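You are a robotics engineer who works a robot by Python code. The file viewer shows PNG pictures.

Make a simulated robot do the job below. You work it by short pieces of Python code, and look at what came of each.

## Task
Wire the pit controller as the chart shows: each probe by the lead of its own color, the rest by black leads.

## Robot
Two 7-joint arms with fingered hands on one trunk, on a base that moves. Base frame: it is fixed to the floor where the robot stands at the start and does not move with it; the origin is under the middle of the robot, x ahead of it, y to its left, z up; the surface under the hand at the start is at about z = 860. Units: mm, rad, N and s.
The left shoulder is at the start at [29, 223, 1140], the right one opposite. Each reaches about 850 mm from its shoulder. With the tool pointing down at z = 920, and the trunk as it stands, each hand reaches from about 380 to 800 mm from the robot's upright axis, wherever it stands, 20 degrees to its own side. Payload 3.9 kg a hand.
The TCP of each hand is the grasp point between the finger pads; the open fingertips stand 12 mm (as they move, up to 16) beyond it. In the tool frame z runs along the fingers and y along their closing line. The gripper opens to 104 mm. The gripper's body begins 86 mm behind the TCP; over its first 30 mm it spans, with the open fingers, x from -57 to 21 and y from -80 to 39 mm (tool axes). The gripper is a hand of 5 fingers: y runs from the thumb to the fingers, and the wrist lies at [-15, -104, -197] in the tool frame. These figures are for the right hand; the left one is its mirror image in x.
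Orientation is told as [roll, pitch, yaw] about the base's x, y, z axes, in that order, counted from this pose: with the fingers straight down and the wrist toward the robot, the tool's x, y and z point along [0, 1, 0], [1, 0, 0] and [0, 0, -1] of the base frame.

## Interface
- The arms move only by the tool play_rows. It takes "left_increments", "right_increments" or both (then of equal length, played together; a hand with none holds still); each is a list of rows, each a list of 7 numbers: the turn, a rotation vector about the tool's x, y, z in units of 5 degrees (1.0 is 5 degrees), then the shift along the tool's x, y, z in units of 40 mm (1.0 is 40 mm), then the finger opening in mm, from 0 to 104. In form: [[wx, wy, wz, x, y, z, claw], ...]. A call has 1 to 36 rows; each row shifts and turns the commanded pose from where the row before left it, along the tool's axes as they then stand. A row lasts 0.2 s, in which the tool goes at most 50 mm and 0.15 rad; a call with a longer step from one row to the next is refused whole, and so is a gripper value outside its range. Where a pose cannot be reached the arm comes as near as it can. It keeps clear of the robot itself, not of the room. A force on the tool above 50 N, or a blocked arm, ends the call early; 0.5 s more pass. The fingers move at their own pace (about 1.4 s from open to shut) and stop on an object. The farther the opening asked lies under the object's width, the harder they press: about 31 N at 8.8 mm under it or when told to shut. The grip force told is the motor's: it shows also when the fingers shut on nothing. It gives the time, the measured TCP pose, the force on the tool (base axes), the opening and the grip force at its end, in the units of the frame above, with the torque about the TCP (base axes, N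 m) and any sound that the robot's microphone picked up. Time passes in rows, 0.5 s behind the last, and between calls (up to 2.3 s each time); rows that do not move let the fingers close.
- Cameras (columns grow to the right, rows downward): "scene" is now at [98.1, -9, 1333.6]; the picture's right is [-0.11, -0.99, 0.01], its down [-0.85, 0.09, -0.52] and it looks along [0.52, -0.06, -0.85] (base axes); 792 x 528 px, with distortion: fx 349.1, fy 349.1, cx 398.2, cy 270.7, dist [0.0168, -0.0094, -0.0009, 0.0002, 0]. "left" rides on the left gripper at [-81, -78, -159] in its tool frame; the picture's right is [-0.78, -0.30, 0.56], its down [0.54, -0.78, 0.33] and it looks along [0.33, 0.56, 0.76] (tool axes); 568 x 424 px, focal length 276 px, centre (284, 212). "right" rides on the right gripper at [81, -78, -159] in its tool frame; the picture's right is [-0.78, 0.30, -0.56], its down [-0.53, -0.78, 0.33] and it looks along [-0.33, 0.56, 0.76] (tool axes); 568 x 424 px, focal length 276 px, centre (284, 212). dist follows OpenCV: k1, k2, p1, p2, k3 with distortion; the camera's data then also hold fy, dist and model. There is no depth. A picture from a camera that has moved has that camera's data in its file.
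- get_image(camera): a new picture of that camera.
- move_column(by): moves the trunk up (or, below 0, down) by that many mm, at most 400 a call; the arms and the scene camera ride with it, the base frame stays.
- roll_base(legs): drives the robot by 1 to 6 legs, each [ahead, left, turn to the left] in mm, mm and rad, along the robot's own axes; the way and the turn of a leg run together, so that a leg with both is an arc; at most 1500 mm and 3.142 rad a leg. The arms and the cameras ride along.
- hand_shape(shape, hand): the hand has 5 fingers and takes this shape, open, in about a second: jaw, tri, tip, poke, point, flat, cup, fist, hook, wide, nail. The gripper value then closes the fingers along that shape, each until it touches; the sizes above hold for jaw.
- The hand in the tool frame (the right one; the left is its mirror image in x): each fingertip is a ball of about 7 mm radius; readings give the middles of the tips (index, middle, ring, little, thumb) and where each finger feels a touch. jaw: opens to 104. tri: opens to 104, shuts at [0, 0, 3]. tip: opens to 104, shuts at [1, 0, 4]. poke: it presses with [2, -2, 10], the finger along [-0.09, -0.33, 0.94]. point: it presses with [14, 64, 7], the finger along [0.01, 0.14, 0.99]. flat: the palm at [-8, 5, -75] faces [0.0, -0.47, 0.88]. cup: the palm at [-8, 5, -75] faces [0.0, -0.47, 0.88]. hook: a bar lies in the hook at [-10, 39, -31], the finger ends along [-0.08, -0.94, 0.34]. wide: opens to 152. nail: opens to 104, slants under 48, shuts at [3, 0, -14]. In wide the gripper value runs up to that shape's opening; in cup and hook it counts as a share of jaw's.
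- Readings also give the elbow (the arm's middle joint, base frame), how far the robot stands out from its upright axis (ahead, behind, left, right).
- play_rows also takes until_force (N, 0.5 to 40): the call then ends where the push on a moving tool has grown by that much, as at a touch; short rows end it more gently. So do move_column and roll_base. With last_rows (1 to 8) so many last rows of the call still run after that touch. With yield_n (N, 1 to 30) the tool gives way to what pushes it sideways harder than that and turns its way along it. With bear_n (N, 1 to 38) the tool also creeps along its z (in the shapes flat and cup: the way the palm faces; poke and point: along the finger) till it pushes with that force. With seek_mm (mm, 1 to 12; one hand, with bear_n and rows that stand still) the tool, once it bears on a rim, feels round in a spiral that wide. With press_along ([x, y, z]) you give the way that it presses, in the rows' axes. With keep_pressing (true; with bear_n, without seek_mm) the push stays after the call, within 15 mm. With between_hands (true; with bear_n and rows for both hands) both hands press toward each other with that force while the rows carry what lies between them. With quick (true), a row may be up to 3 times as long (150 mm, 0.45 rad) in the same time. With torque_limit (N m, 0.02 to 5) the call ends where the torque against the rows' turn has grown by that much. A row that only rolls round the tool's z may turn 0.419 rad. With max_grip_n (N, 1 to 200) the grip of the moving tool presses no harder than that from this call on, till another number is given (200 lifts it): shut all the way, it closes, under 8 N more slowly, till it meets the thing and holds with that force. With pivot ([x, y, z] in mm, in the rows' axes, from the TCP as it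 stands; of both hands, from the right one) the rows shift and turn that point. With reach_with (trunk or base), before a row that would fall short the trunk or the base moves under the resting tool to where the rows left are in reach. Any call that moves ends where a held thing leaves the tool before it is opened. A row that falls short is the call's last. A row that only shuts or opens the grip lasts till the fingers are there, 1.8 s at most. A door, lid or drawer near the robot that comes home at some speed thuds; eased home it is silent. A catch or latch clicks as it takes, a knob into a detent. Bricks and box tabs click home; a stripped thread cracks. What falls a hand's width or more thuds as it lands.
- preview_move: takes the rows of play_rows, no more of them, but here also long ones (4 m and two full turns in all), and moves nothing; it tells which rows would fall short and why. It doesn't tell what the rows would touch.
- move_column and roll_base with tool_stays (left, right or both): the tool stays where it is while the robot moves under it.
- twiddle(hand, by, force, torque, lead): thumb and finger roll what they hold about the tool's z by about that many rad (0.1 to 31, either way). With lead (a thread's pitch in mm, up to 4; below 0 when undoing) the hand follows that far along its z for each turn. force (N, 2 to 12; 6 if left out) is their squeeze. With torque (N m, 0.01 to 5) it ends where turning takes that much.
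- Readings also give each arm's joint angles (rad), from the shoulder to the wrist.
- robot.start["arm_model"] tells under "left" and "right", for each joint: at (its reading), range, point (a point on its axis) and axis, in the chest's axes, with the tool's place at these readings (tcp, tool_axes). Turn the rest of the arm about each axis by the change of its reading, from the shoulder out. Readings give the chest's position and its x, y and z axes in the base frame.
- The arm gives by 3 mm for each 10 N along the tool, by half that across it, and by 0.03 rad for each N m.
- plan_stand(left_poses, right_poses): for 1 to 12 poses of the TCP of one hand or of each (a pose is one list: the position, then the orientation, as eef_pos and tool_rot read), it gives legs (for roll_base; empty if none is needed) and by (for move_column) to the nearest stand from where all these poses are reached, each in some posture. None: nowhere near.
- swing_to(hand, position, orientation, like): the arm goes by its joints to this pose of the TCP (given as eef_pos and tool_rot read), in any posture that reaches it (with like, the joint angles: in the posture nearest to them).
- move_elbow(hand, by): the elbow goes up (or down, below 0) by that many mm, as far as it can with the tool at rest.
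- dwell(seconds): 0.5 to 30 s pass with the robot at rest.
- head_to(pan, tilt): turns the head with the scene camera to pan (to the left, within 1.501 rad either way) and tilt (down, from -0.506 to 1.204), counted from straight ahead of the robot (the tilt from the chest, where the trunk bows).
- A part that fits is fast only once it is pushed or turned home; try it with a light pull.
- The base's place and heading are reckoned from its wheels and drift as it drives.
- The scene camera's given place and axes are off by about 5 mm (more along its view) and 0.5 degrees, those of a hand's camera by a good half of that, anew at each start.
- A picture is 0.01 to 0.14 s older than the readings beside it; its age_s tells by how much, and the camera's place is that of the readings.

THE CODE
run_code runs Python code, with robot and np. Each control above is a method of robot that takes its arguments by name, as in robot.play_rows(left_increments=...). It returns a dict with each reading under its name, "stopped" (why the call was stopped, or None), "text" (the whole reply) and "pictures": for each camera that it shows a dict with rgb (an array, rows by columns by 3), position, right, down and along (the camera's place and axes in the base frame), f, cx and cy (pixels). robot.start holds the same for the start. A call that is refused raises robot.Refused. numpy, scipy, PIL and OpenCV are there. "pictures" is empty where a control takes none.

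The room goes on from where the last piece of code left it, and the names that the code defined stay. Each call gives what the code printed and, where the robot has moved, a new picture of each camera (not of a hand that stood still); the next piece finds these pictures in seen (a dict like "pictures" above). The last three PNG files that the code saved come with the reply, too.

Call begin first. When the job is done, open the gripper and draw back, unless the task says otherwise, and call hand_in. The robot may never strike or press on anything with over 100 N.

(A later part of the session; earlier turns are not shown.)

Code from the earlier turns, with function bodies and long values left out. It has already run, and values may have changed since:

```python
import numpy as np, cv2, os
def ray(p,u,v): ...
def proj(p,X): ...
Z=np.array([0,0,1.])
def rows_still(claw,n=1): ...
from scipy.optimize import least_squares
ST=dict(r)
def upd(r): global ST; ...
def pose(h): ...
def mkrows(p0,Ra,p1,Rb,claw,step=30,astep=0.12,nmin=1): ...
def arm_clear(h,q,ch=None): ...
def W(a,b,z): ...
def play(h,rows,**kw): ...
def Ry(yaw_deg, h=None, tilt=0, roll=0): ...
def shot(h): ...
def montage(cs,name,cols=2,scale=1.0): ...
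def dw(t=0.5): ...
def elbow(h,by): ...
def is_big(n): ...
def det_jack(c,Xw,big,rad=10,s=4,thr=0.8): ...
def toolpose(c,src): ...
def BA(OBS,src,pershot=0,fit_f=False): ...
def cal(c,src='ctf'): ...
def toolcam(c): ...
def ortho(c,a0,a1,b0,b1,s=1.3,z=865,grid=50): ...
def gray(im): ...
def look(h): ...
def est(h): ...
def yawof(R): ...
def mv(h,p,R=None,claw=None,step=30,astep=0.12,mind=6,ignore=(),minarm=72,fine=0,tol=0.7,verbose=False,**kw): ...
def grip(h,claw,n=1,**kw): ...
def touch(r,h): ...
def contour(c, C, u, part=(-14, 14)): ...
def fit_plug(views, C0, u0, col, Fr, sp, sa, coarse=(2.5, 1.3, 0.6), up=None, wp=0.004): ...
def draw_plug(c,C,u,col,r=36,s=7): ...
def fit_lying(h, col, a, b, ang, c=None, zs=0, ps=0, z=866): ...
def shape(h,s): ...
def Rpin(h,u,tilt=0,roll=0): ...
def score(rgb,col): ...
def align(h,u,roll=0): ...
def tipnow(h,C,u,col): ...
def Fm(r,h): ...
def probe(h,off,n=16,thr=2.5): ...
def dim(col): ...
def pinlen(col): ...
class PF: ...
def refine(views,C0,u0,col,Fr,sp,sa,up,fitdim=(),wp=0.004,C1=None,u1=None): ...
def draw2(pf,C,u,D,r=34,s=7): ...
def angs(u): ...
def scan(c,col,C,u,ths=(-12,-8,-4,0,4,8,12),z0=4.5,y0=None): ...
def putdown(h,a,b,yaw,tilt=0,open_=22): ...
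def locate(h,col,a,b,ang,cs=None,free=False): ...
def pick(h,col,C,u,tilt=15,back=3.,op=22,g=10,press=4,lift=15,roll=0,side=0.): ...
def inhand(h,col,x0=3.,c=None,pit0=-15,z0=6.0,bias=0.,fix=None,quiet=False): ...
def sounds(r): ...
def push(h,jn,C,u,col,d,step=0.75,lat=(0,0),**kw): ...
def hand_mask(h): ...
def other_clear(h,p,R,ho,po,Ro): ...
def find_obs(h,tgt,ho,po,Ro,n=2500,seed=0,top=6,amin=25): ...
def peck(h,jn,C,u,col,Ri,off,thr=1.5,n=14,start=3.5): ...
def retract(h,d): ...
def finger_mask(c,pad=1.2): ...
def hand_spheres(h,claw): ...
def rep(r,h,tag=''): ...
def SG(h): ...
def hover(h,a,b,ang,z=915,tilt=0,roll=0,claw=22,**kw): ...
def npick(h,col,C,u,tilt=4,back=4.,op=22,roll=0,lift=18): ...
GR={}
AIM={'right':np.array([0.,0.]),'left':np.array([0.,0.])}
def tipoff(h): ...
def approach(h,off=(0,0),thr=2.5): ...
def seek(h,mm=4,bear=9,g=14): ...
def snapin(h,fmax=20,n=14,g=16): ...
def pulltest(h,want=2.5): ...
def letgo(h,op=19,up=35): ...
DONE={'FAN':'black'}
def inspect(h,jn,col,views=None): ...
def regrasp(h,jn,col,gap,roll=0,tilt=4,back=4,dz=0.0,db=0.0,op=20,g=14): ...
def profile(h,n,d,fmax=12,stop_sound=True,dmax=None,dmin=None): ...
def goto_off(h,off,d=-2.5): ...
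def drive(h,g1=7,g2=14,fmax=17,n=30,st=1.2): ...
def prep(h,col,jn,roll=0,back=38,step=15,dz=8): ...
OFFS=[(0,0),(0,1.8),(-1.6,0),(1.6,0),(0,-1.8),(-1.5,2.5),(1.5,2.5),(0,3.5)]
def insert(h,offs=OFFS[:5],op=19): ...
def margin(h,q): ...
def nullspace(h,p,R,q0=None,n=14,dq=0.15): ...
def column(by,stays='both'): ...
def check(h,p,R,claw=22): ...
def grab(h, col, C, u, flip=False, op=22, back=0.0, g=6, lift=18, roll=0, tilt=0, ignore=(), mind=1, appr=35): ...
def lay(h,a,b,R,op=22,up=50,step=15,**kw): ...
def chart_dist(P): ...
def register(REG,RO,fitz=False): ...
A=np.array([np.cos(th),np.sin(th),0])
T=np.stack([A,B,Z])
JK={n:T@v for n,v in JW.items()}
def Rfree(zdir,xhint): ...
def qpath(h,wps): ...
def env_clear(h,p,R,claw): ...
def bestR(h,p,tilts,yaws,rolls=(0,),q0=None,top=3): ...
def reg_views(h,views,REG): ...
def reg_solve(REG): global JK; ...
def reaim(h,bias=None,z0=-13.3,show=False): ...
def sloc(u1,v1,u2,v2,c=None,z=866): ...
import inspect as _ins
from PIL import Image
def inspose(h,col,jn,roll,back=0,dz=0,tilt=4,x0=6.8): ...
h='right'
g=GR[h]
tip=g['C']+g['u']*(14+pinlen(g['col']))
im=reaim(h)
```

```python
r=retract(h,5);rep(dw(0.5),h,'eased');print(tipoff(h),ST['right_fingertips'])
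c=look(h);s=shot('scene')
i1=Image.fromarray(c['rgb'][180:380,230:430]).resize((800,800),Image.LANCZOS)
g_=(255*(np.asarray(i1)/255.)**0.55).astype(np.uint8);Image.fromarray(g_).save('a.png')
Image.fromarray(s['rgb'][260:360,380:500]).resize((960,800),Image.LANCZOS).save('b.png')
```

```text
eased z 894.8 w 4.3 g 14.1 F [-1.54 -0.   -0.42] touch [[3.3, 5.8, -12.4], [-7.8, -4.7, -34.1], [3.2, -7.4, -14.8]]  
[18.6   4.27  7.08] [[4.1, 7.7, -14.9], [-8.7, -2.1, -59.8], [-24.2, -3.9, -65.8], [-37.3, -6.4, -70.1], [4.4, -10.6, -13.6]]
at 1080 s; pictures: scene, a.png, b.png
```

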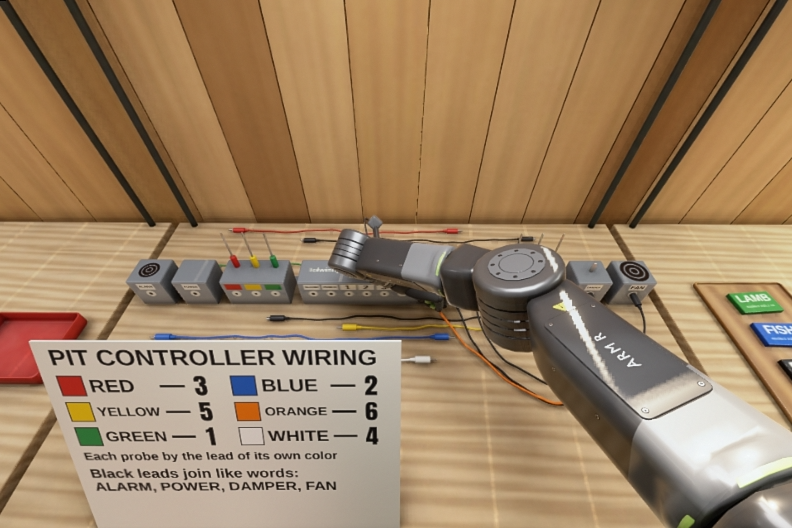

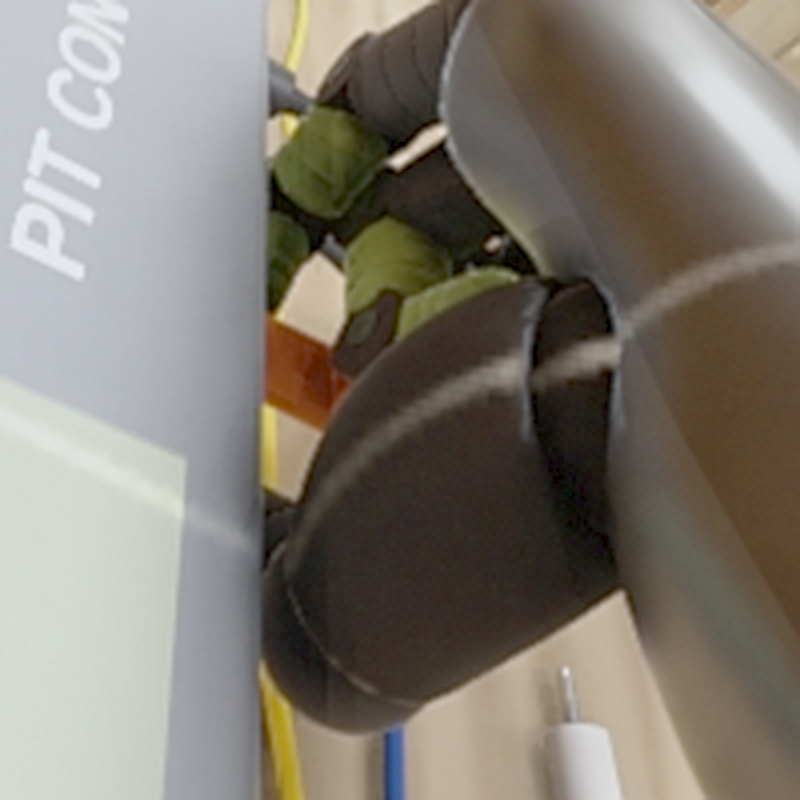

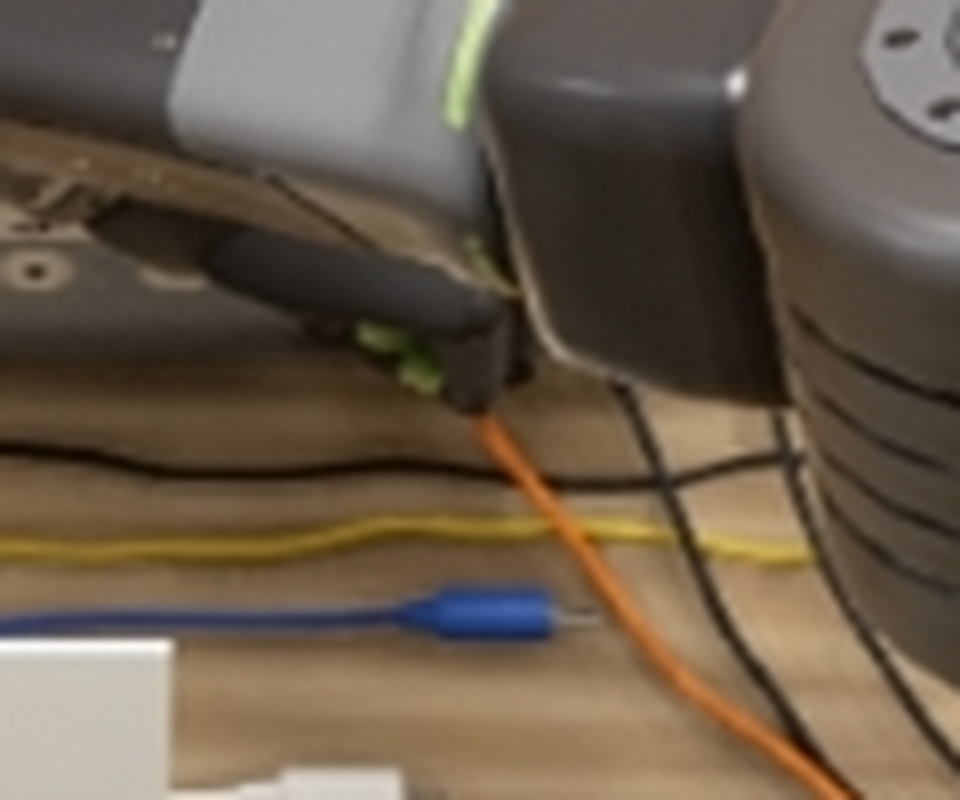

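```python
for k in range(6):
    p,R=est(h);r=play(h,mkrows(p,R,p-4*A,R,0,step=2)+rows_still(0,2),max_grip_n=9);rep(r,h,'back')
    if abs(Fm(r,h)[0])>5: break
c=look(h)
i1=Image.fromarray(c['rgb'][180:380,200:400]).resize((800,800),Image.LANCZOS)
g_=(255*(np.asarray(i1)/255.)**0.6).astype(np.uint8);Image.fromarray(g_).save('a.png');print(tipoff(h))
```

```text
back z 893.6 w 3.9 g 9.2 F [-0.17 -0.19 -0.34] touch [[5.0, 5.4, -12.8], [-7.8, -4.1, -34.0], [2.8, -7.6, -15.1]]  
back z 894.7 w 4.0 g 8.8 F [ 0.26  0.23 -0.33] touch [[3.2, 5.1, -12.8], [-8.3, -3.7, -34.1], [2.8, -7.7, -14.7]]  
back z 894.7 w 4.0 g 8.7 F [-0.09 -0.16  0.  ] touch [[3.7, 4.9, -14.6], [-7.9, -3.5, -34.0], [2.6, -8.6, -15.2]]  
back z 895.6 w 3.9 g 8.9 F [-0.64  0.11 -0.13] touch [[5.6, 4.8, -13.7], [-8.5, -4.1, -33.7], [2.9, -8.0, -14.9]]  
back z 894.5 w 3.9 g 9.1 F [-0.29 -0.24 -0.14] touch [[5.7, 5.5, -13.6], [-7.6, -4.5, -34.1], [2.9, -8.4, -14.7]]  
back z 894.8 w 3.9 g 9.8 F [-0.38  0.31  0.07] touch [[3.9, 5.3, -13.6], [-9.2, -3.7, -34.0], [2.9, -7.9, -15.6]]  
[-5.49  3.3   8.11]
at 1086 s; pictures: scene, right, a.png
```

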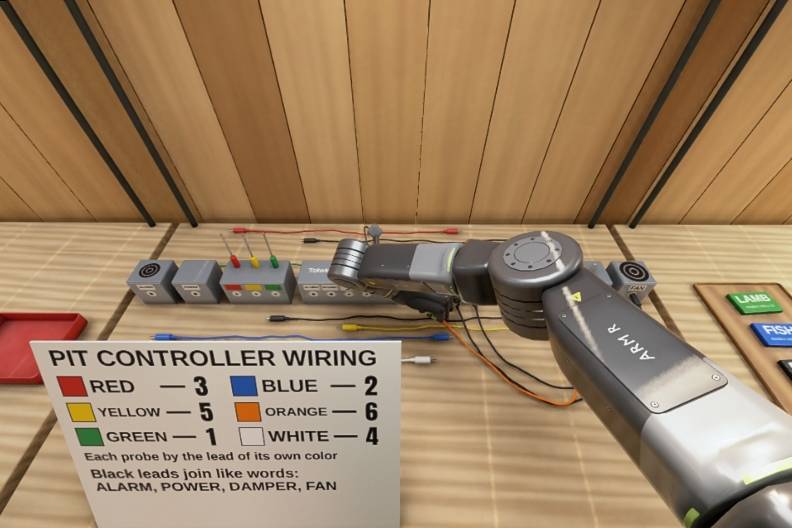

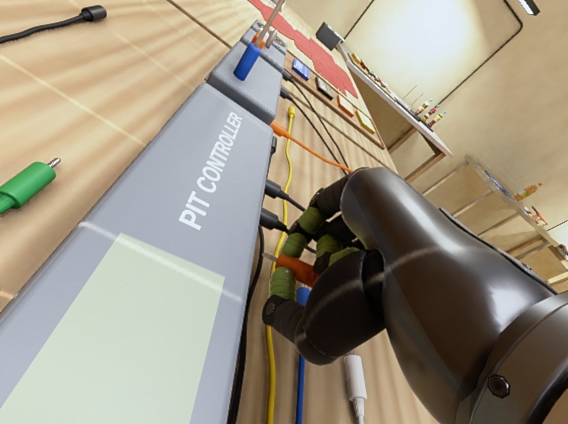

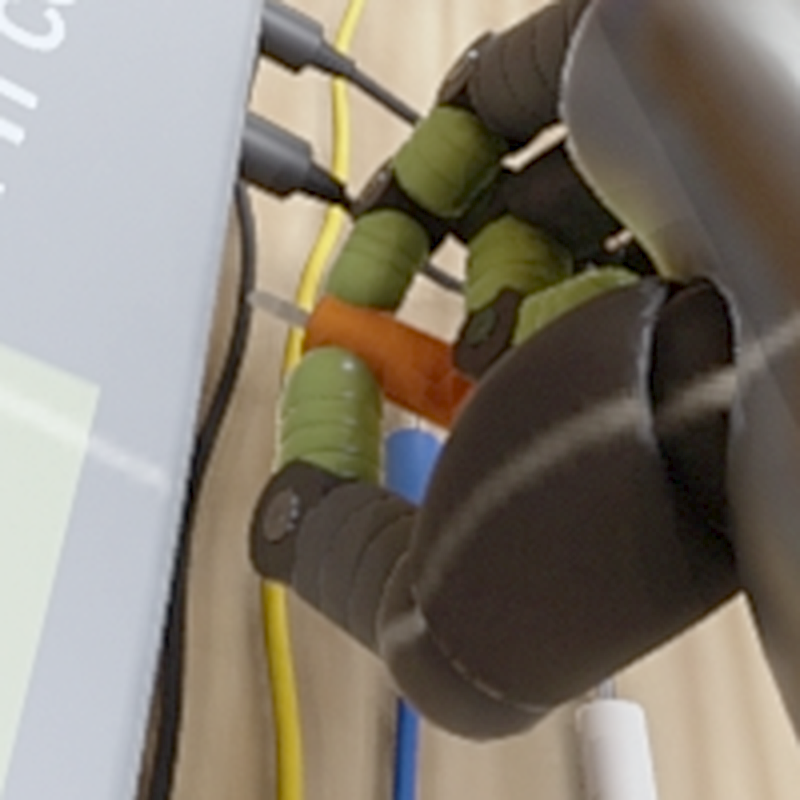

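```python
grip(h,0,2,max_grip_n=7)
p,R=est(h);mv(h,p-30*A+25*Z,R,step=12)
for P_,R_1 in [(W(410,-60,940),Ry(-90,h,4,-8)),(W(330,-230,950),Ry(-110,h,4)),(W(215,-390,915),Ry(-140,h,0))]: mv(h,P_,R_1,step=25)
rep(dw(0.5),h,'at')
lay(h,215,-390,Ry(-140,h,0),up=65);dw(0.5);print(OFFS)
```

```text
at z 912.4 w 4.2 g 7.2 F [-0.2   0.18 -0.27] touch [[4.0, 5.6, -13.4], [-12.1, 1.1, -31.6], [2.2, -7.7, -15.8]]  
[(0, 0), (0, 1.8), (-1.6, 0), (1.6, 0), (0, -1.8), (-1.5, 2.5), (1.5, 2.5), (0, 3.5)]
at 1102 s; pictures: scene, right
```

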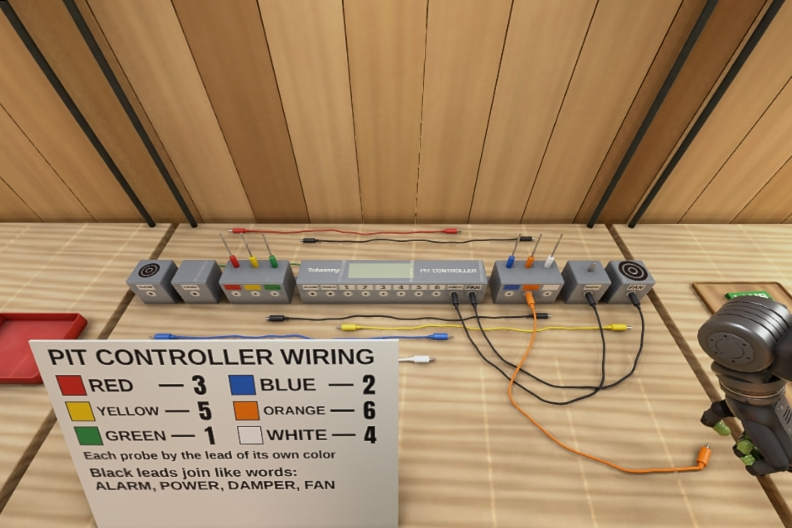

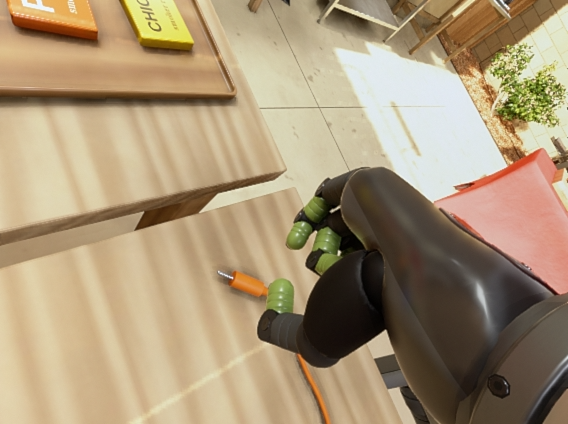

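```python
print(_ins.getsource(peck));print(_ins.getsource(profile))
a_,b_,an=sloc(703,459,707,445)
C,u,ims=locate(h,'orange',a_,b_,an);LO=(C,u)
REG=[]
mv(h,W(330,-230,970),Ry(-110,h,4))
reg_views(h,[(W(420,-40,950),Ry(-80,h,20)),(W(430,0,945),Ry(-70,h,25)),(W(430,20,935),Ry(-85,h,20,10)),(W(445,-20,940),Ry(-45,h,10))],REG)
for c in REG:
    out=[]
    for n in ('c6','c5','c4','c3','blue'):
        d=det_jack(c,W(*JK[n]),is_big(n),rad=8,thr=0.85)
        if d is not None:
            r_=ray(c,*d[0]);r_=T@r_;o=T@c['position'];P=o+r_*(JK[n][0]-o[0])/r_[0];out.append((n,(P-JK[n])[1:].round(1)))
    print(c['q'].round(2),out)
montage([Image.fromarray(c['rgb']) for c in REG],'a.png',2)
```

```text
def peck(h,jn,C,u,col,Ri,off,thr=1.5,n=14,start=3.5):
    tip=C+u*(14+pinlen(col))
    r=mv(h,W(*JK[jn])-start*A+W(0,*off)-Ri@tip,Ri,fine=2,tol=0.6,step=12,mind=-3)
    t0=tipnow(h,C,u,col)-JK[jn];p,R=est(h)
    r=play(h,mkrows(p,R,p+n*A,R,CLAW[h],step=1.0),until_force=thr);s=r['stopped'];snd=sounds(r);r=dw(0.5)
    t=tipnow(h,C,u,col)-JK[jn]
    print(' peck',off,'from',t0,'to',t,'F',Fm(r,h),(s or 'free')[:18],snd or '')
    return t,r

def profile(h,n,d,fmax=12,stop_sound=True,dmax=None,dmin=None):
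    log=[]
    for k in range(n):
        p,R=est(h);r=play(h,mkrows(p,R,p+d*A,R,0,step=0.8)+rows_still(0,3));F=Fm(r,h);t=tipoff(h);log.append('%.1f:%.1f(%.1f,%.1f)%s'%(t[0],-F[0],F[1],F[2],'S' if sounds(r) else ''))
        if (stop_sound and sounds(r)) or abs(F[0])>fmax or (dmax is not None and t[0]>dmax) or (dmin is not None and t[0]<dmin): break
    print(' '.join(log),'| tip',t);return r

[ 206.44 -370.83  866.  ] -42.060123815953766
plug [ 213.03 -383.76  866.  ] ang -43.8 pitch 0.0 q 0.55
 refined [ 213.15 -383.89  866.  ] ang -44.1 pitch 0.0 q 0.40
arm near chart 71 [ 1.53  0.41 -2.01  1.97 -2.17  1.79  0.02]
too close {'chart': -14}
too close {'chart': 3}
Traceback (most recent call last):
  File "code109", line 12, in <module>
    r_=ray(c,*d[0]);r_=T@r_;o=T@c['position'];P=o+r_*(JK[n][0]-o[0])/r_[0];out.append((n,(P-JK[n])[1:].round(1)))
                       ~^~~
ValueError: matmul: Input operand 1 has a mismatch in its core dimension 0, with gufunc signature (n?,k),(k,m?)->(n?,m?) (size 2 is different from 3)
at 1107 s; pictures: scene, right
```

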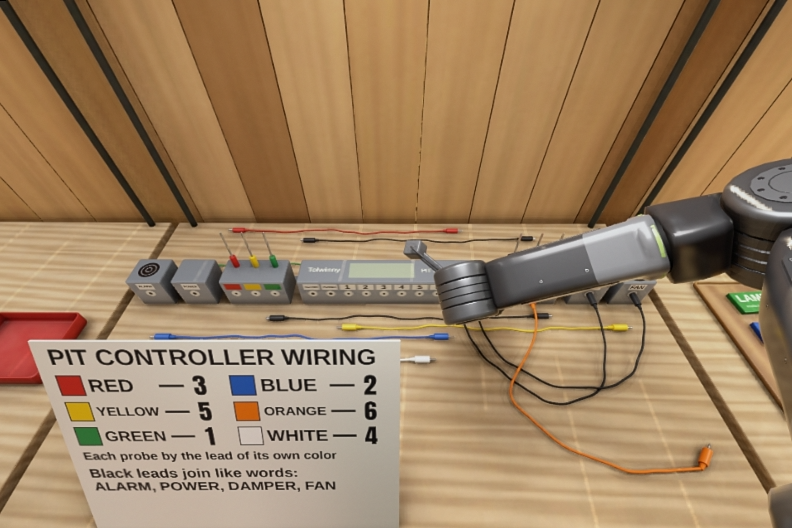

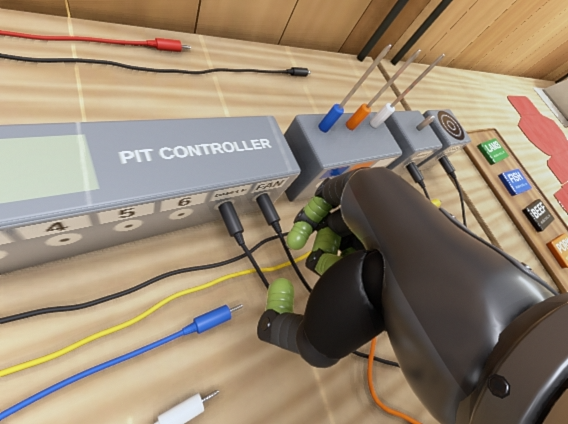

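```python
reg_views(h,[(W(455,10,945),Ry(-45,h,10)),(W(455,-10,935),Ry(-70,h,15)),(W(440,-10,930),Ry(-88,h,14))],REG)
def jres(c,names):
    out=[]
    for n in names:
        d=det_jack(c,W(*JK[n]),is_big(n),rad=8,thr=0.8)
        if d is not None:
            s=least_squares(lambda x:proj(c,W(JK[n][0],JK[n][1]+x[0],JK[n][2]+x[1]))-d[0],[0,0]);out.append((n,s.x.round(1).tolist()))
    return out
for c in REG: print(c['q'].round(2),jres(c,('c6','c5','c4','c3','blue')))
montage([Image.fromarray(c['rgb']) for c in REG],'a.png',2)
```

```text
[ 1.6   0.47 -2.07  1.98 -2.32  1.5  -0.61] [('c6', [0.5, -0.3]), ('c5', [0.6, -0.6]), ('c4', [0.8, -0.6])]
[ 1.59  0.39 -2.04  1.91 -2.29  1.51 -0.61] [('c6', [0.2, -0.8]), ('c5', [0.2, -0.9]), ('c4', [0.4, -0.9]), ('c3', [0.6, -1.1])]
[ 1.5   0.35 -1.97  1.82 -2.2   1.71 -0.26] []
[ 1.5   0.26 -1.98  1.7  -1.98  1.78 -0.03] []
at 1112 s; pictures: scene, right, a.png
```

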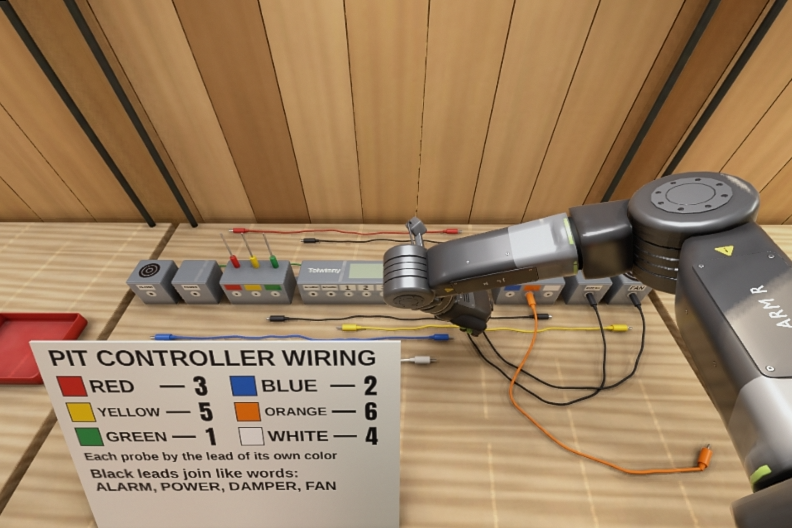

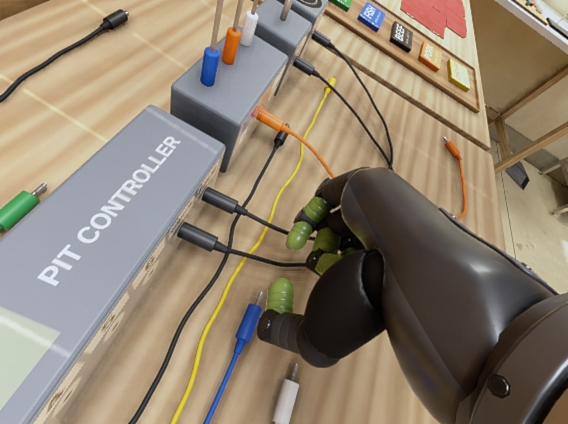

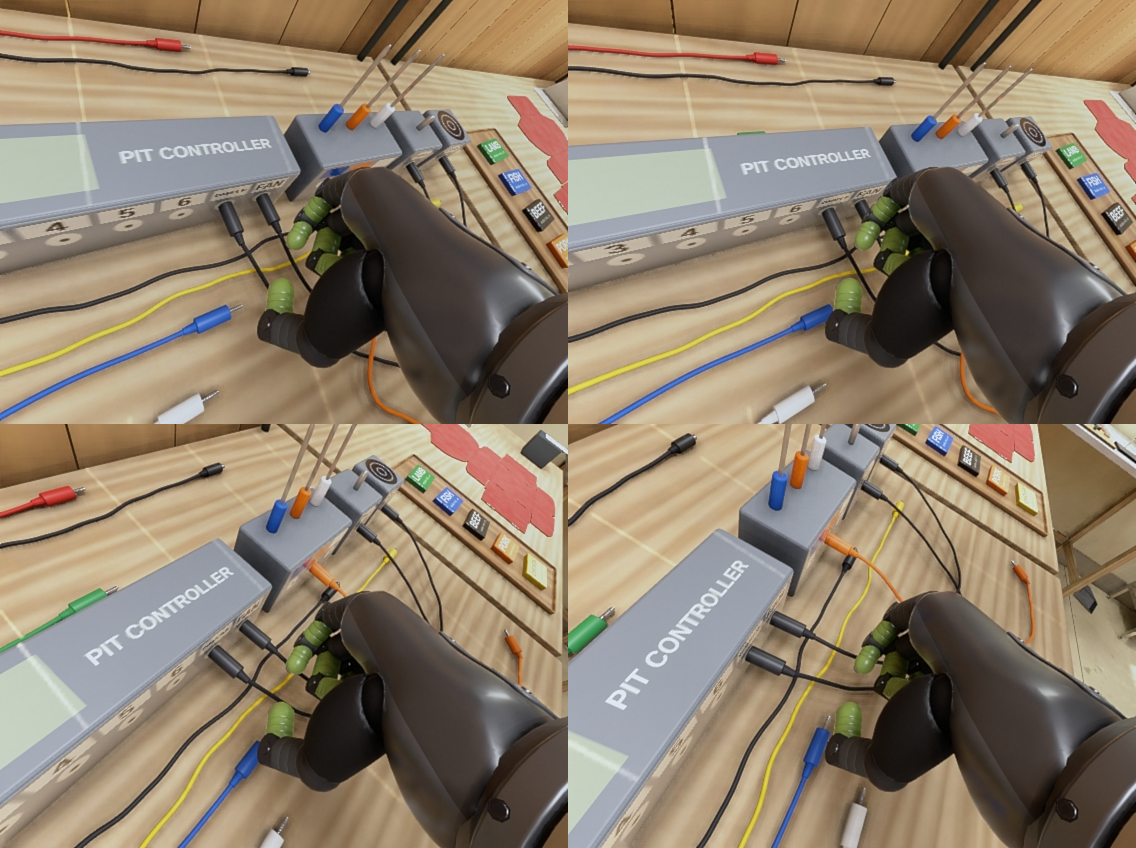

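```python
mv(h,W(330,-230,970),Ry(-110,h,4))
C,u=LO;t=T@C;hover(h,t[0],t[1],-44,z=925);dw(0.5)
C,u,ims=locate(h,'orange',t[0],t[1],-44)
ims+=npick(h,'orange',C,u,tilt=4)
montage(ims,'a.png',3)
```

```text
plug [ 212.86 -383.88  866.  ] ang -44.1 pitch 0.0 q 0.55
 refined [ 212.95 -384.09  866.  ] ang -44.1 pitch 0.0 q 0.37
touch z 852.8 w 22.2 g 0.0 F [-0.11 -0.89  0.4 ] touch [] stopped in row 8 (right hand): the force on the tool changed 
shut z 852.9 w 10.0 g 6.1 F [-0.4  -0.5   2.56] touch [[4.2, 7.7, -11.3], [2.8, -7.6, -15.0]]  
lift z 870.9 w 7.4 g 5.7 F [-0.22 -0.05  0.18] touch [[2.1, 4.8, -15.0], [2.8, -7.3, -15.0]]  
axis z in tool at pick -12.8
inhand C [  7.29  -1.36 -12.9 ] yaw -2.9 pitch -3.6 (raw -3.6) tip [ 34.7   -2.73 -11.19] scan [0.49 0.45 0.42 0.41 0.43 0.47 0.55]
flat raw pitch -6.0 (true -4.0)
Traceback (most recent call last):
  File "code111", line 5, in <module>
    montage(ims,'a.png',3)
    ~~~~~~~^^^^^^^^^^^^^^^
  File "code16", line 6, in montage
    M=np.vstack([np.hstack(ims[i:i+cols]) for i in range(0,len(ims),cols)])
                 ~~~~~~~~~^^^^^^^^^^^^^^^
ValueError: all the input array dimensions except for the concatenation axis must match exactly, but along dimension 0, the array at index 0 has size 408 and the array at index 1 has size 384
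at 1126 s; pictures: scene, right
```

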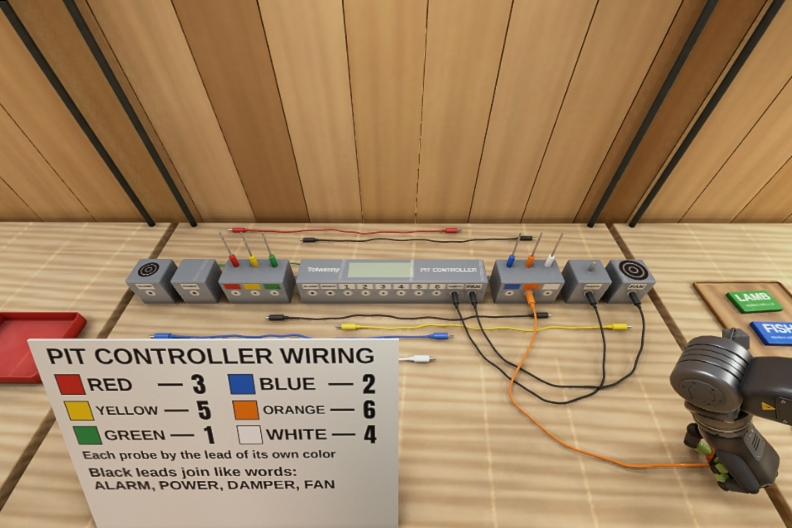

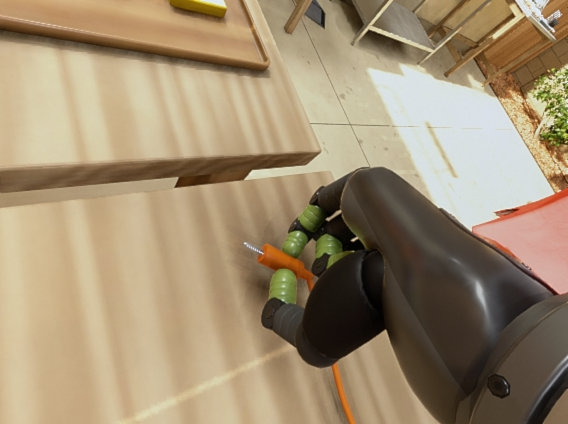

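```python
def montage(ims,fn='a.png',cols=3):
    ims=[np.asarray(i)[...,:3] for i in ims];H_=max(i.shape[0] for i in ims);W_=max(i.shape[1] for i in ims);rows=(len(ims)+cols-1)//cols
    M=np.zeros((rows*H_,min(cols,len(ims))*W_,3),np.uint8)
    for k,i in enumerate(ims): M[k//cols*H_:k//cols*H_+i.shape[0],k%cols*W_:k%cols*W_+i.shape[1]]=i
    Image.fromarray(M).save(fn)
p,R=est(h)
for P_,R_1 in [(W(225,-385,930),R),(W(330,-230,950),Ry(-110,h,4)),(W(410,-60,930),Ry(-90,h,4,-8))]: mv(h,P_,R_1,step=25)
im=prep(h,'orange','c6',roll=-19);print(ST['right_joint angles'],tipoff(h))
def refplug(h,jn,c=None):
    c=c or look(h);col=DONE[jn];C0=W(*JK[jn])-14.3*A
    Cs,us,D,q,pf=refine([c],C0,A,col,T.T,[4,4,0.01],[3,3],Z)
    d=T@(Cs-C0);v=T@(C0-c['position']);v/=np.linalg.norm(v)
    print(jn,'offset',d,'view',v,'q %.2f'%q,'axis',T@us);return draw2(pf[0],Cs,us,D,30,6)
im2=refplug(h,'cDAMPER');im3=refplug(h,'cFAN')
montage([im,im2,im3])
```

```text
inhand C [  7.74  -2.02 -13.07] yaw -5.1 pitch -1.7 tip [ 35.12  -4.46 -12.28] tries 2
[1.372, -0.087, -2.075, 1.162, -1.873, 1.983, -0.232] [-38.1    3.09   5.16]
cDAMPER offset [-0.48 -1.38  0.  ] view [-0.07 -0.78 -0.62] q 0.67 axis [1.   0.06 0.02]
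cFAN offset [-0.43  0.74  0.  ] view [-0.06 -0.84 -0.54] q 0.86 axis [ 1.    0.04 -0.03]
at 1136 s; pictures: scene, right, a.png
```

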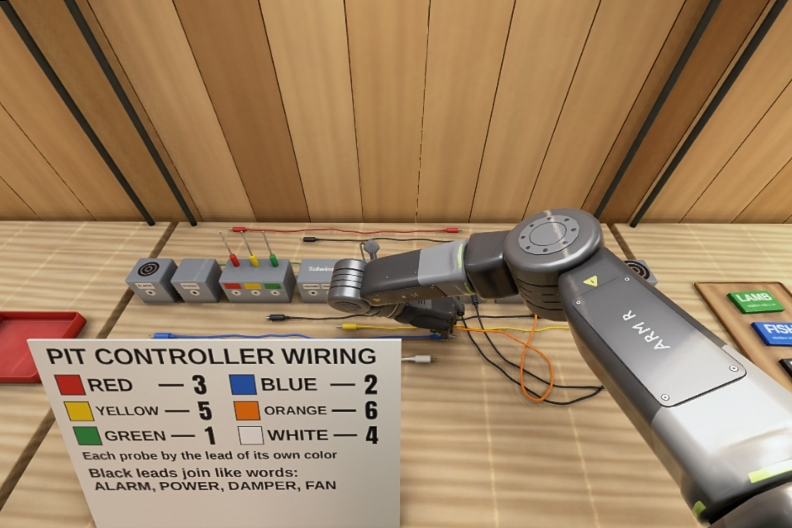

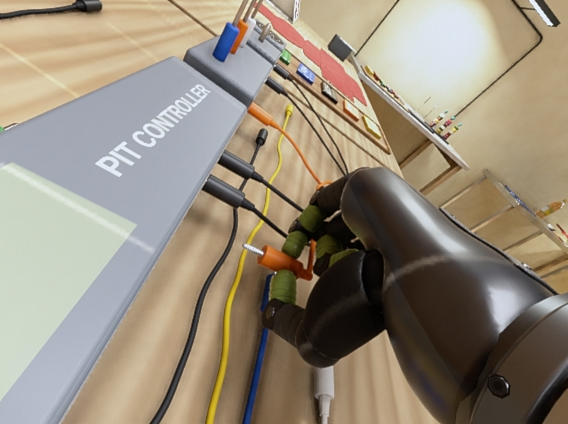

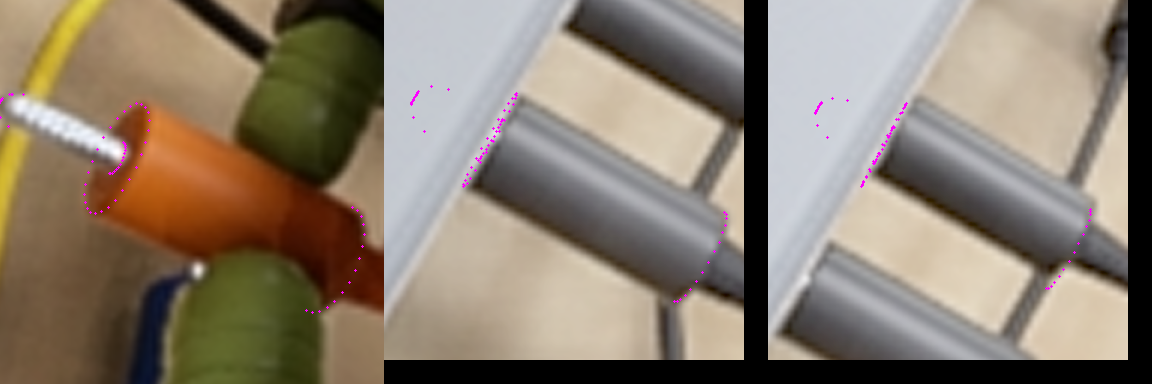

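```python
def feel(h,off,fm=2.6,st=0.7,n=16):
    goto_off(h,off,-2.2);t0=tipoff(h);log=[];L=[]
    for k in range(n):
        p,R=est(h);r=play(h,mkrows(p,R,p+st*A,R,0,step=0.7)+rows_still(0,3));F=Fm(r,h);t=tipoff(h);L.append((t[0],-F[0]))
        log.append('%.1f:%.1f'%(t[0],-F[0])+('(%.1f,%.1f)'%(F[1],F[2]) if np.hypot(F[1],F[2])>0.9 else ''))
        if -F[0]>fm or t[0]>3.5: break
    print('feel',np.round(off,1),'at',t[1:].round(1),' '.join(log));return np.array(L)
def rayoff(h):
    c=look(h);g=GR[h];p,R=est(h);v=T@(W(*tipnow(h,g['C'],g['u'],g['col']))-c['position']);v=-v[1:]/np.linalg.norm(v[1:]);return v
elbow(h,25);im=reaim(h);v=rayoff(h);print(v)
FL=[]
for s in (1.5,):
    FL.append(feel(h,np.array(AIM[h])+s*v))
```

```text
stop None | T [444.28  15.34 892.6 ] rpy [0.077, -0.333, -1.927] F [-0.51  0.24  0.  ] w 7.2 g 5.8 q [1.436, -0.138, -2.21, 1.152, -1.735, 1.887, -0.209]
  >> ['right_touch: [[3.2, 4.9, -13.4], -, -, -, [3.8, -7.5, -15.1]]']
  elbow [ 328.19  -54.96 1217.4 ] clear 102
inhand C [  7.76  -2.04 -13.09] yaw -5.1 pitch -1.5 tip [ 35.14  -4.5  -12.38] tries 2
[0.69 0.72]
feel [0.7 1.9] at [1.  3.3] -1.9:0.4 -0.9:-0.1 -0.1:-0.1 0.8:-0.0 2.0:0.3 2.0:0.0 3.0:1.1 2.9:1.5 4.2:2.8
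at 1149 s; pictures: scene, right
```

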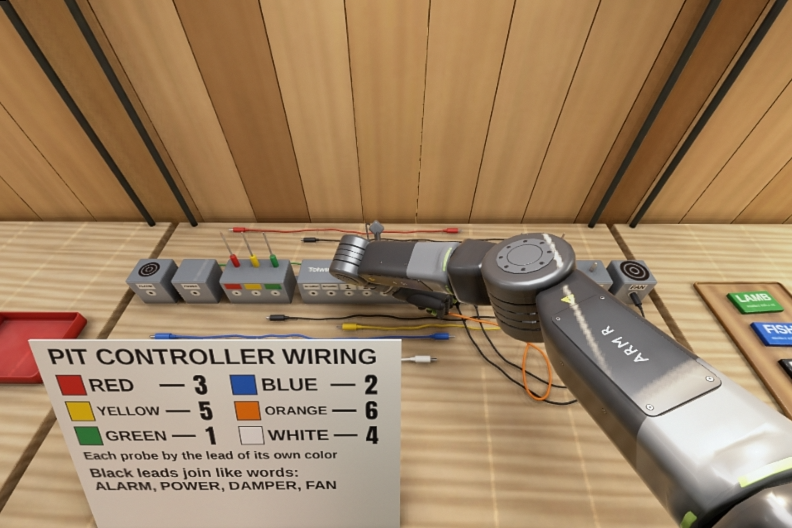

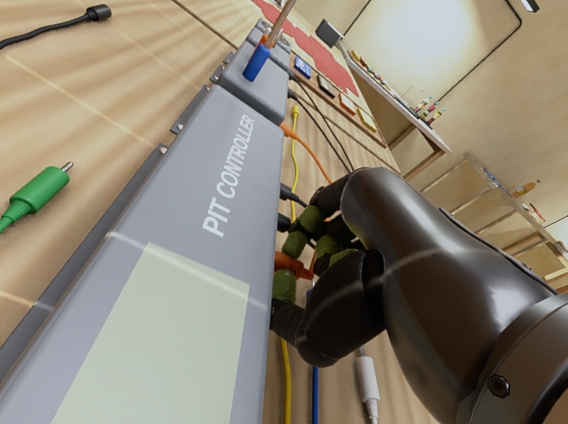

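```python
def drive2(h,g2=14,fmax=17,n=26,st=1.2):
    log=[];G=GR[h];Lp=pinlen(G['col']);res='jam';lat=np.zeros(3);grip(h,0,2,max_grip_n=g2);t0=tipoff(h);w0=None
    for k in range(n):
        p,R=est(h);r=play(h,mkrows(p,R,p+st*A+T.T@lat,R,0,step=0.7)+rows_still(0,3),max_grip_n=g2);F=Fm(r,h);t=tipoff(h);f=-F[0]
        w=r[h+'_gripper_width'];w0=w0 or w
        log.append('%.1f:%.1f'%(t[0],f)+('(%.1f,%.1f)'%(F[1],F[2]) if np.hypot(F[1],F[2])>1 else ''))
        lat=np.r_[0,np.where(abs(F[1:])>0.7,np.clip(0.35*F[1:],-.6,.6),0)]
        if r['stopped']: res='stop';break
        if any('snap' in s for s in sounds(r)): res='snap';break
        if f>fmax or t[0]>Lp+5.5 or np.linalg.norm((t-t0)[1:])>5: break
    print(res,' '.join(log),'| tip',t,'F',F,'w',w0,w,sounds(r) or '',r['stopped'] or '');return res
def finish(h,op=19):
    res=drive2(h)
    if res!='snap': print('NOT SEATED',res);return False
    if not pulltest(h): print('PULL FAILED');return False
    letgo(h,op);DONE[GR[h]['jn']]=GR[h]['col'];print('SEATED',GR[h]['jn'],GR[h].get('seat'));return True
finish(h)
```

```text
snap 5.1:3.8 5.3:4.5 5.6:6.5 5.7:7.4 7.5:9.3 7.6:9.5 8.5:11.2 9.0:12.9(-1.0,-0.5) 9.3:14.2(-1.2,-0.7) 10.2:15.1 10.8:14.9(-0.5,-1.2) 12.4:14.6 13.4:14.6 15.6:13.4(-0.7,-1.7) 16.8:11.7 | tip [16.79  2.69  2.03] F [-11.72   0.36  -0.37] w 6.0 5.8 ['heard: snap'] 
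pull 15.9:-9.3 14.3:-8.5 16.8:1.3 17.2:8.1 | tip [17.17  0.84  2.24] F [ 8.06 -0.6  -2.03] 
SEATED c6 (array([16.77,  0.09,  2.12]), array([ 1.26, -0.4 , -0.64]))
at 1177 s; pictures: scene, right
```

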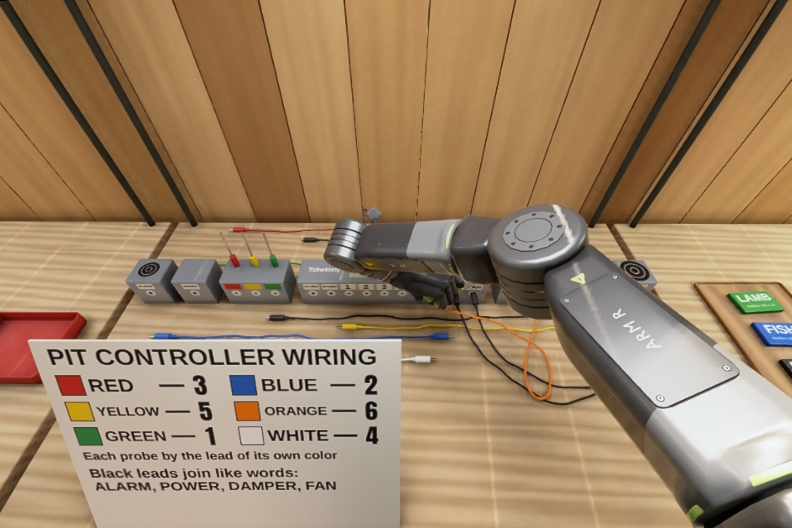

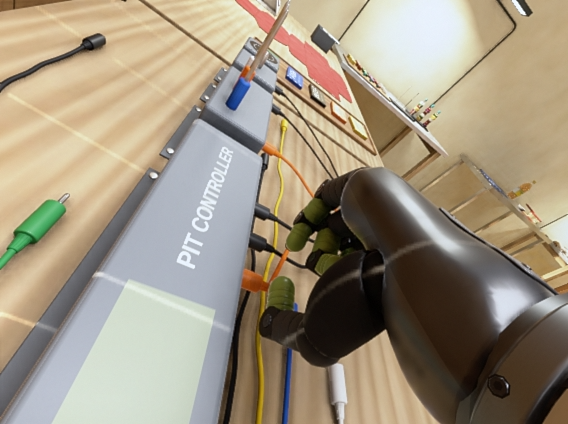

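```python
AIM['right']=(0.0,1.6)
p,R=est(h);mv(h,p+40*Z-25*A,R)
mv(h,W(420,-60,990),Ry(-90,h,4,0));mv(h,W(300,-330,1000),Ry(-110,h,4));dw(0.5)
s=shot('scene');Image.fromarray(s['rgb'][200:440,100:680]).resize((1740,720),Image.LANCZOS).save('s.png')
```

```text
at 1183 s; pictures: scene, right, s.png
```

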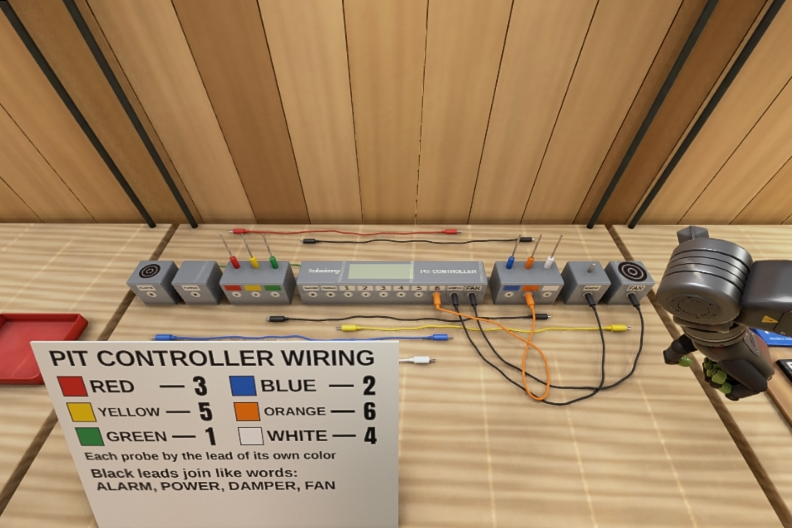

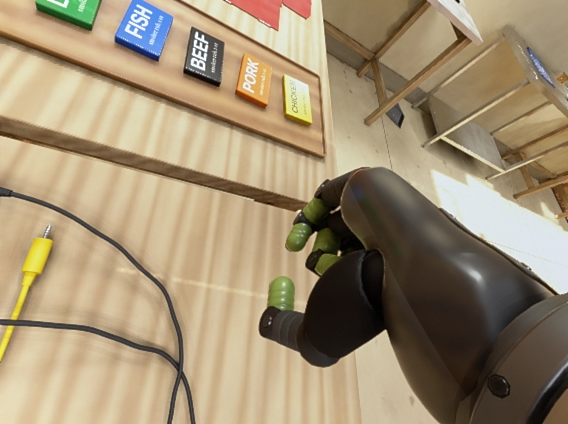

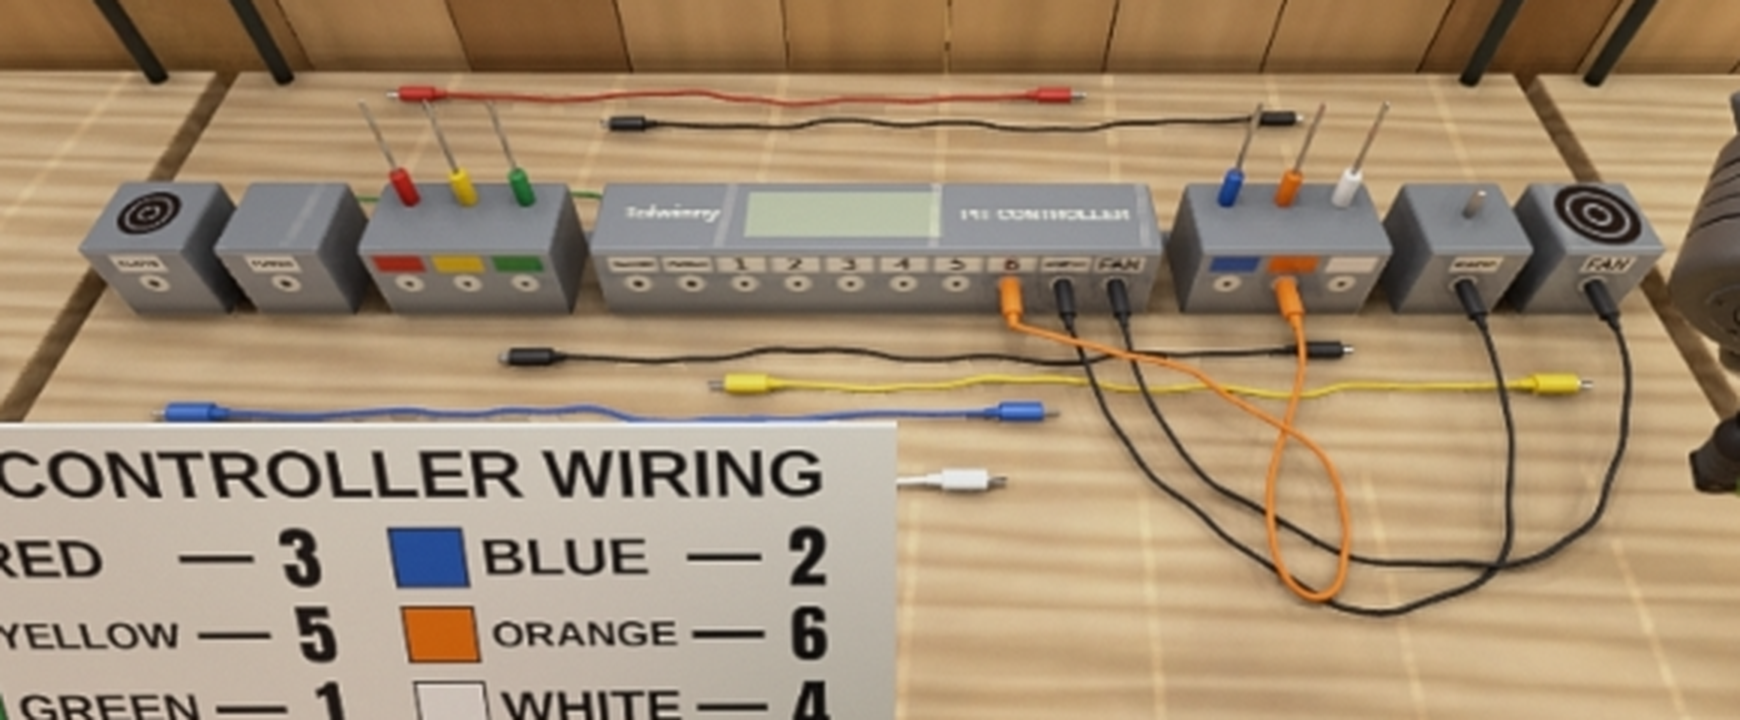

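```python
upd(robot.head_to(pan=0.75,tilt=0.9));s=shot('scene')
Image.fromarray(ortho(s,50,820,400,1300,1.2,860,100) if True else 0).save('a.png')
print(ST['left_joint angles'],T@est('left')[0])
```

```text
[1.773, 1.627, -1.323, 2.117, -1.97, 1.749, -1.993] [ 346.57  598.36 1199.58]
at 1185 s; pictures: scene, a.png
```

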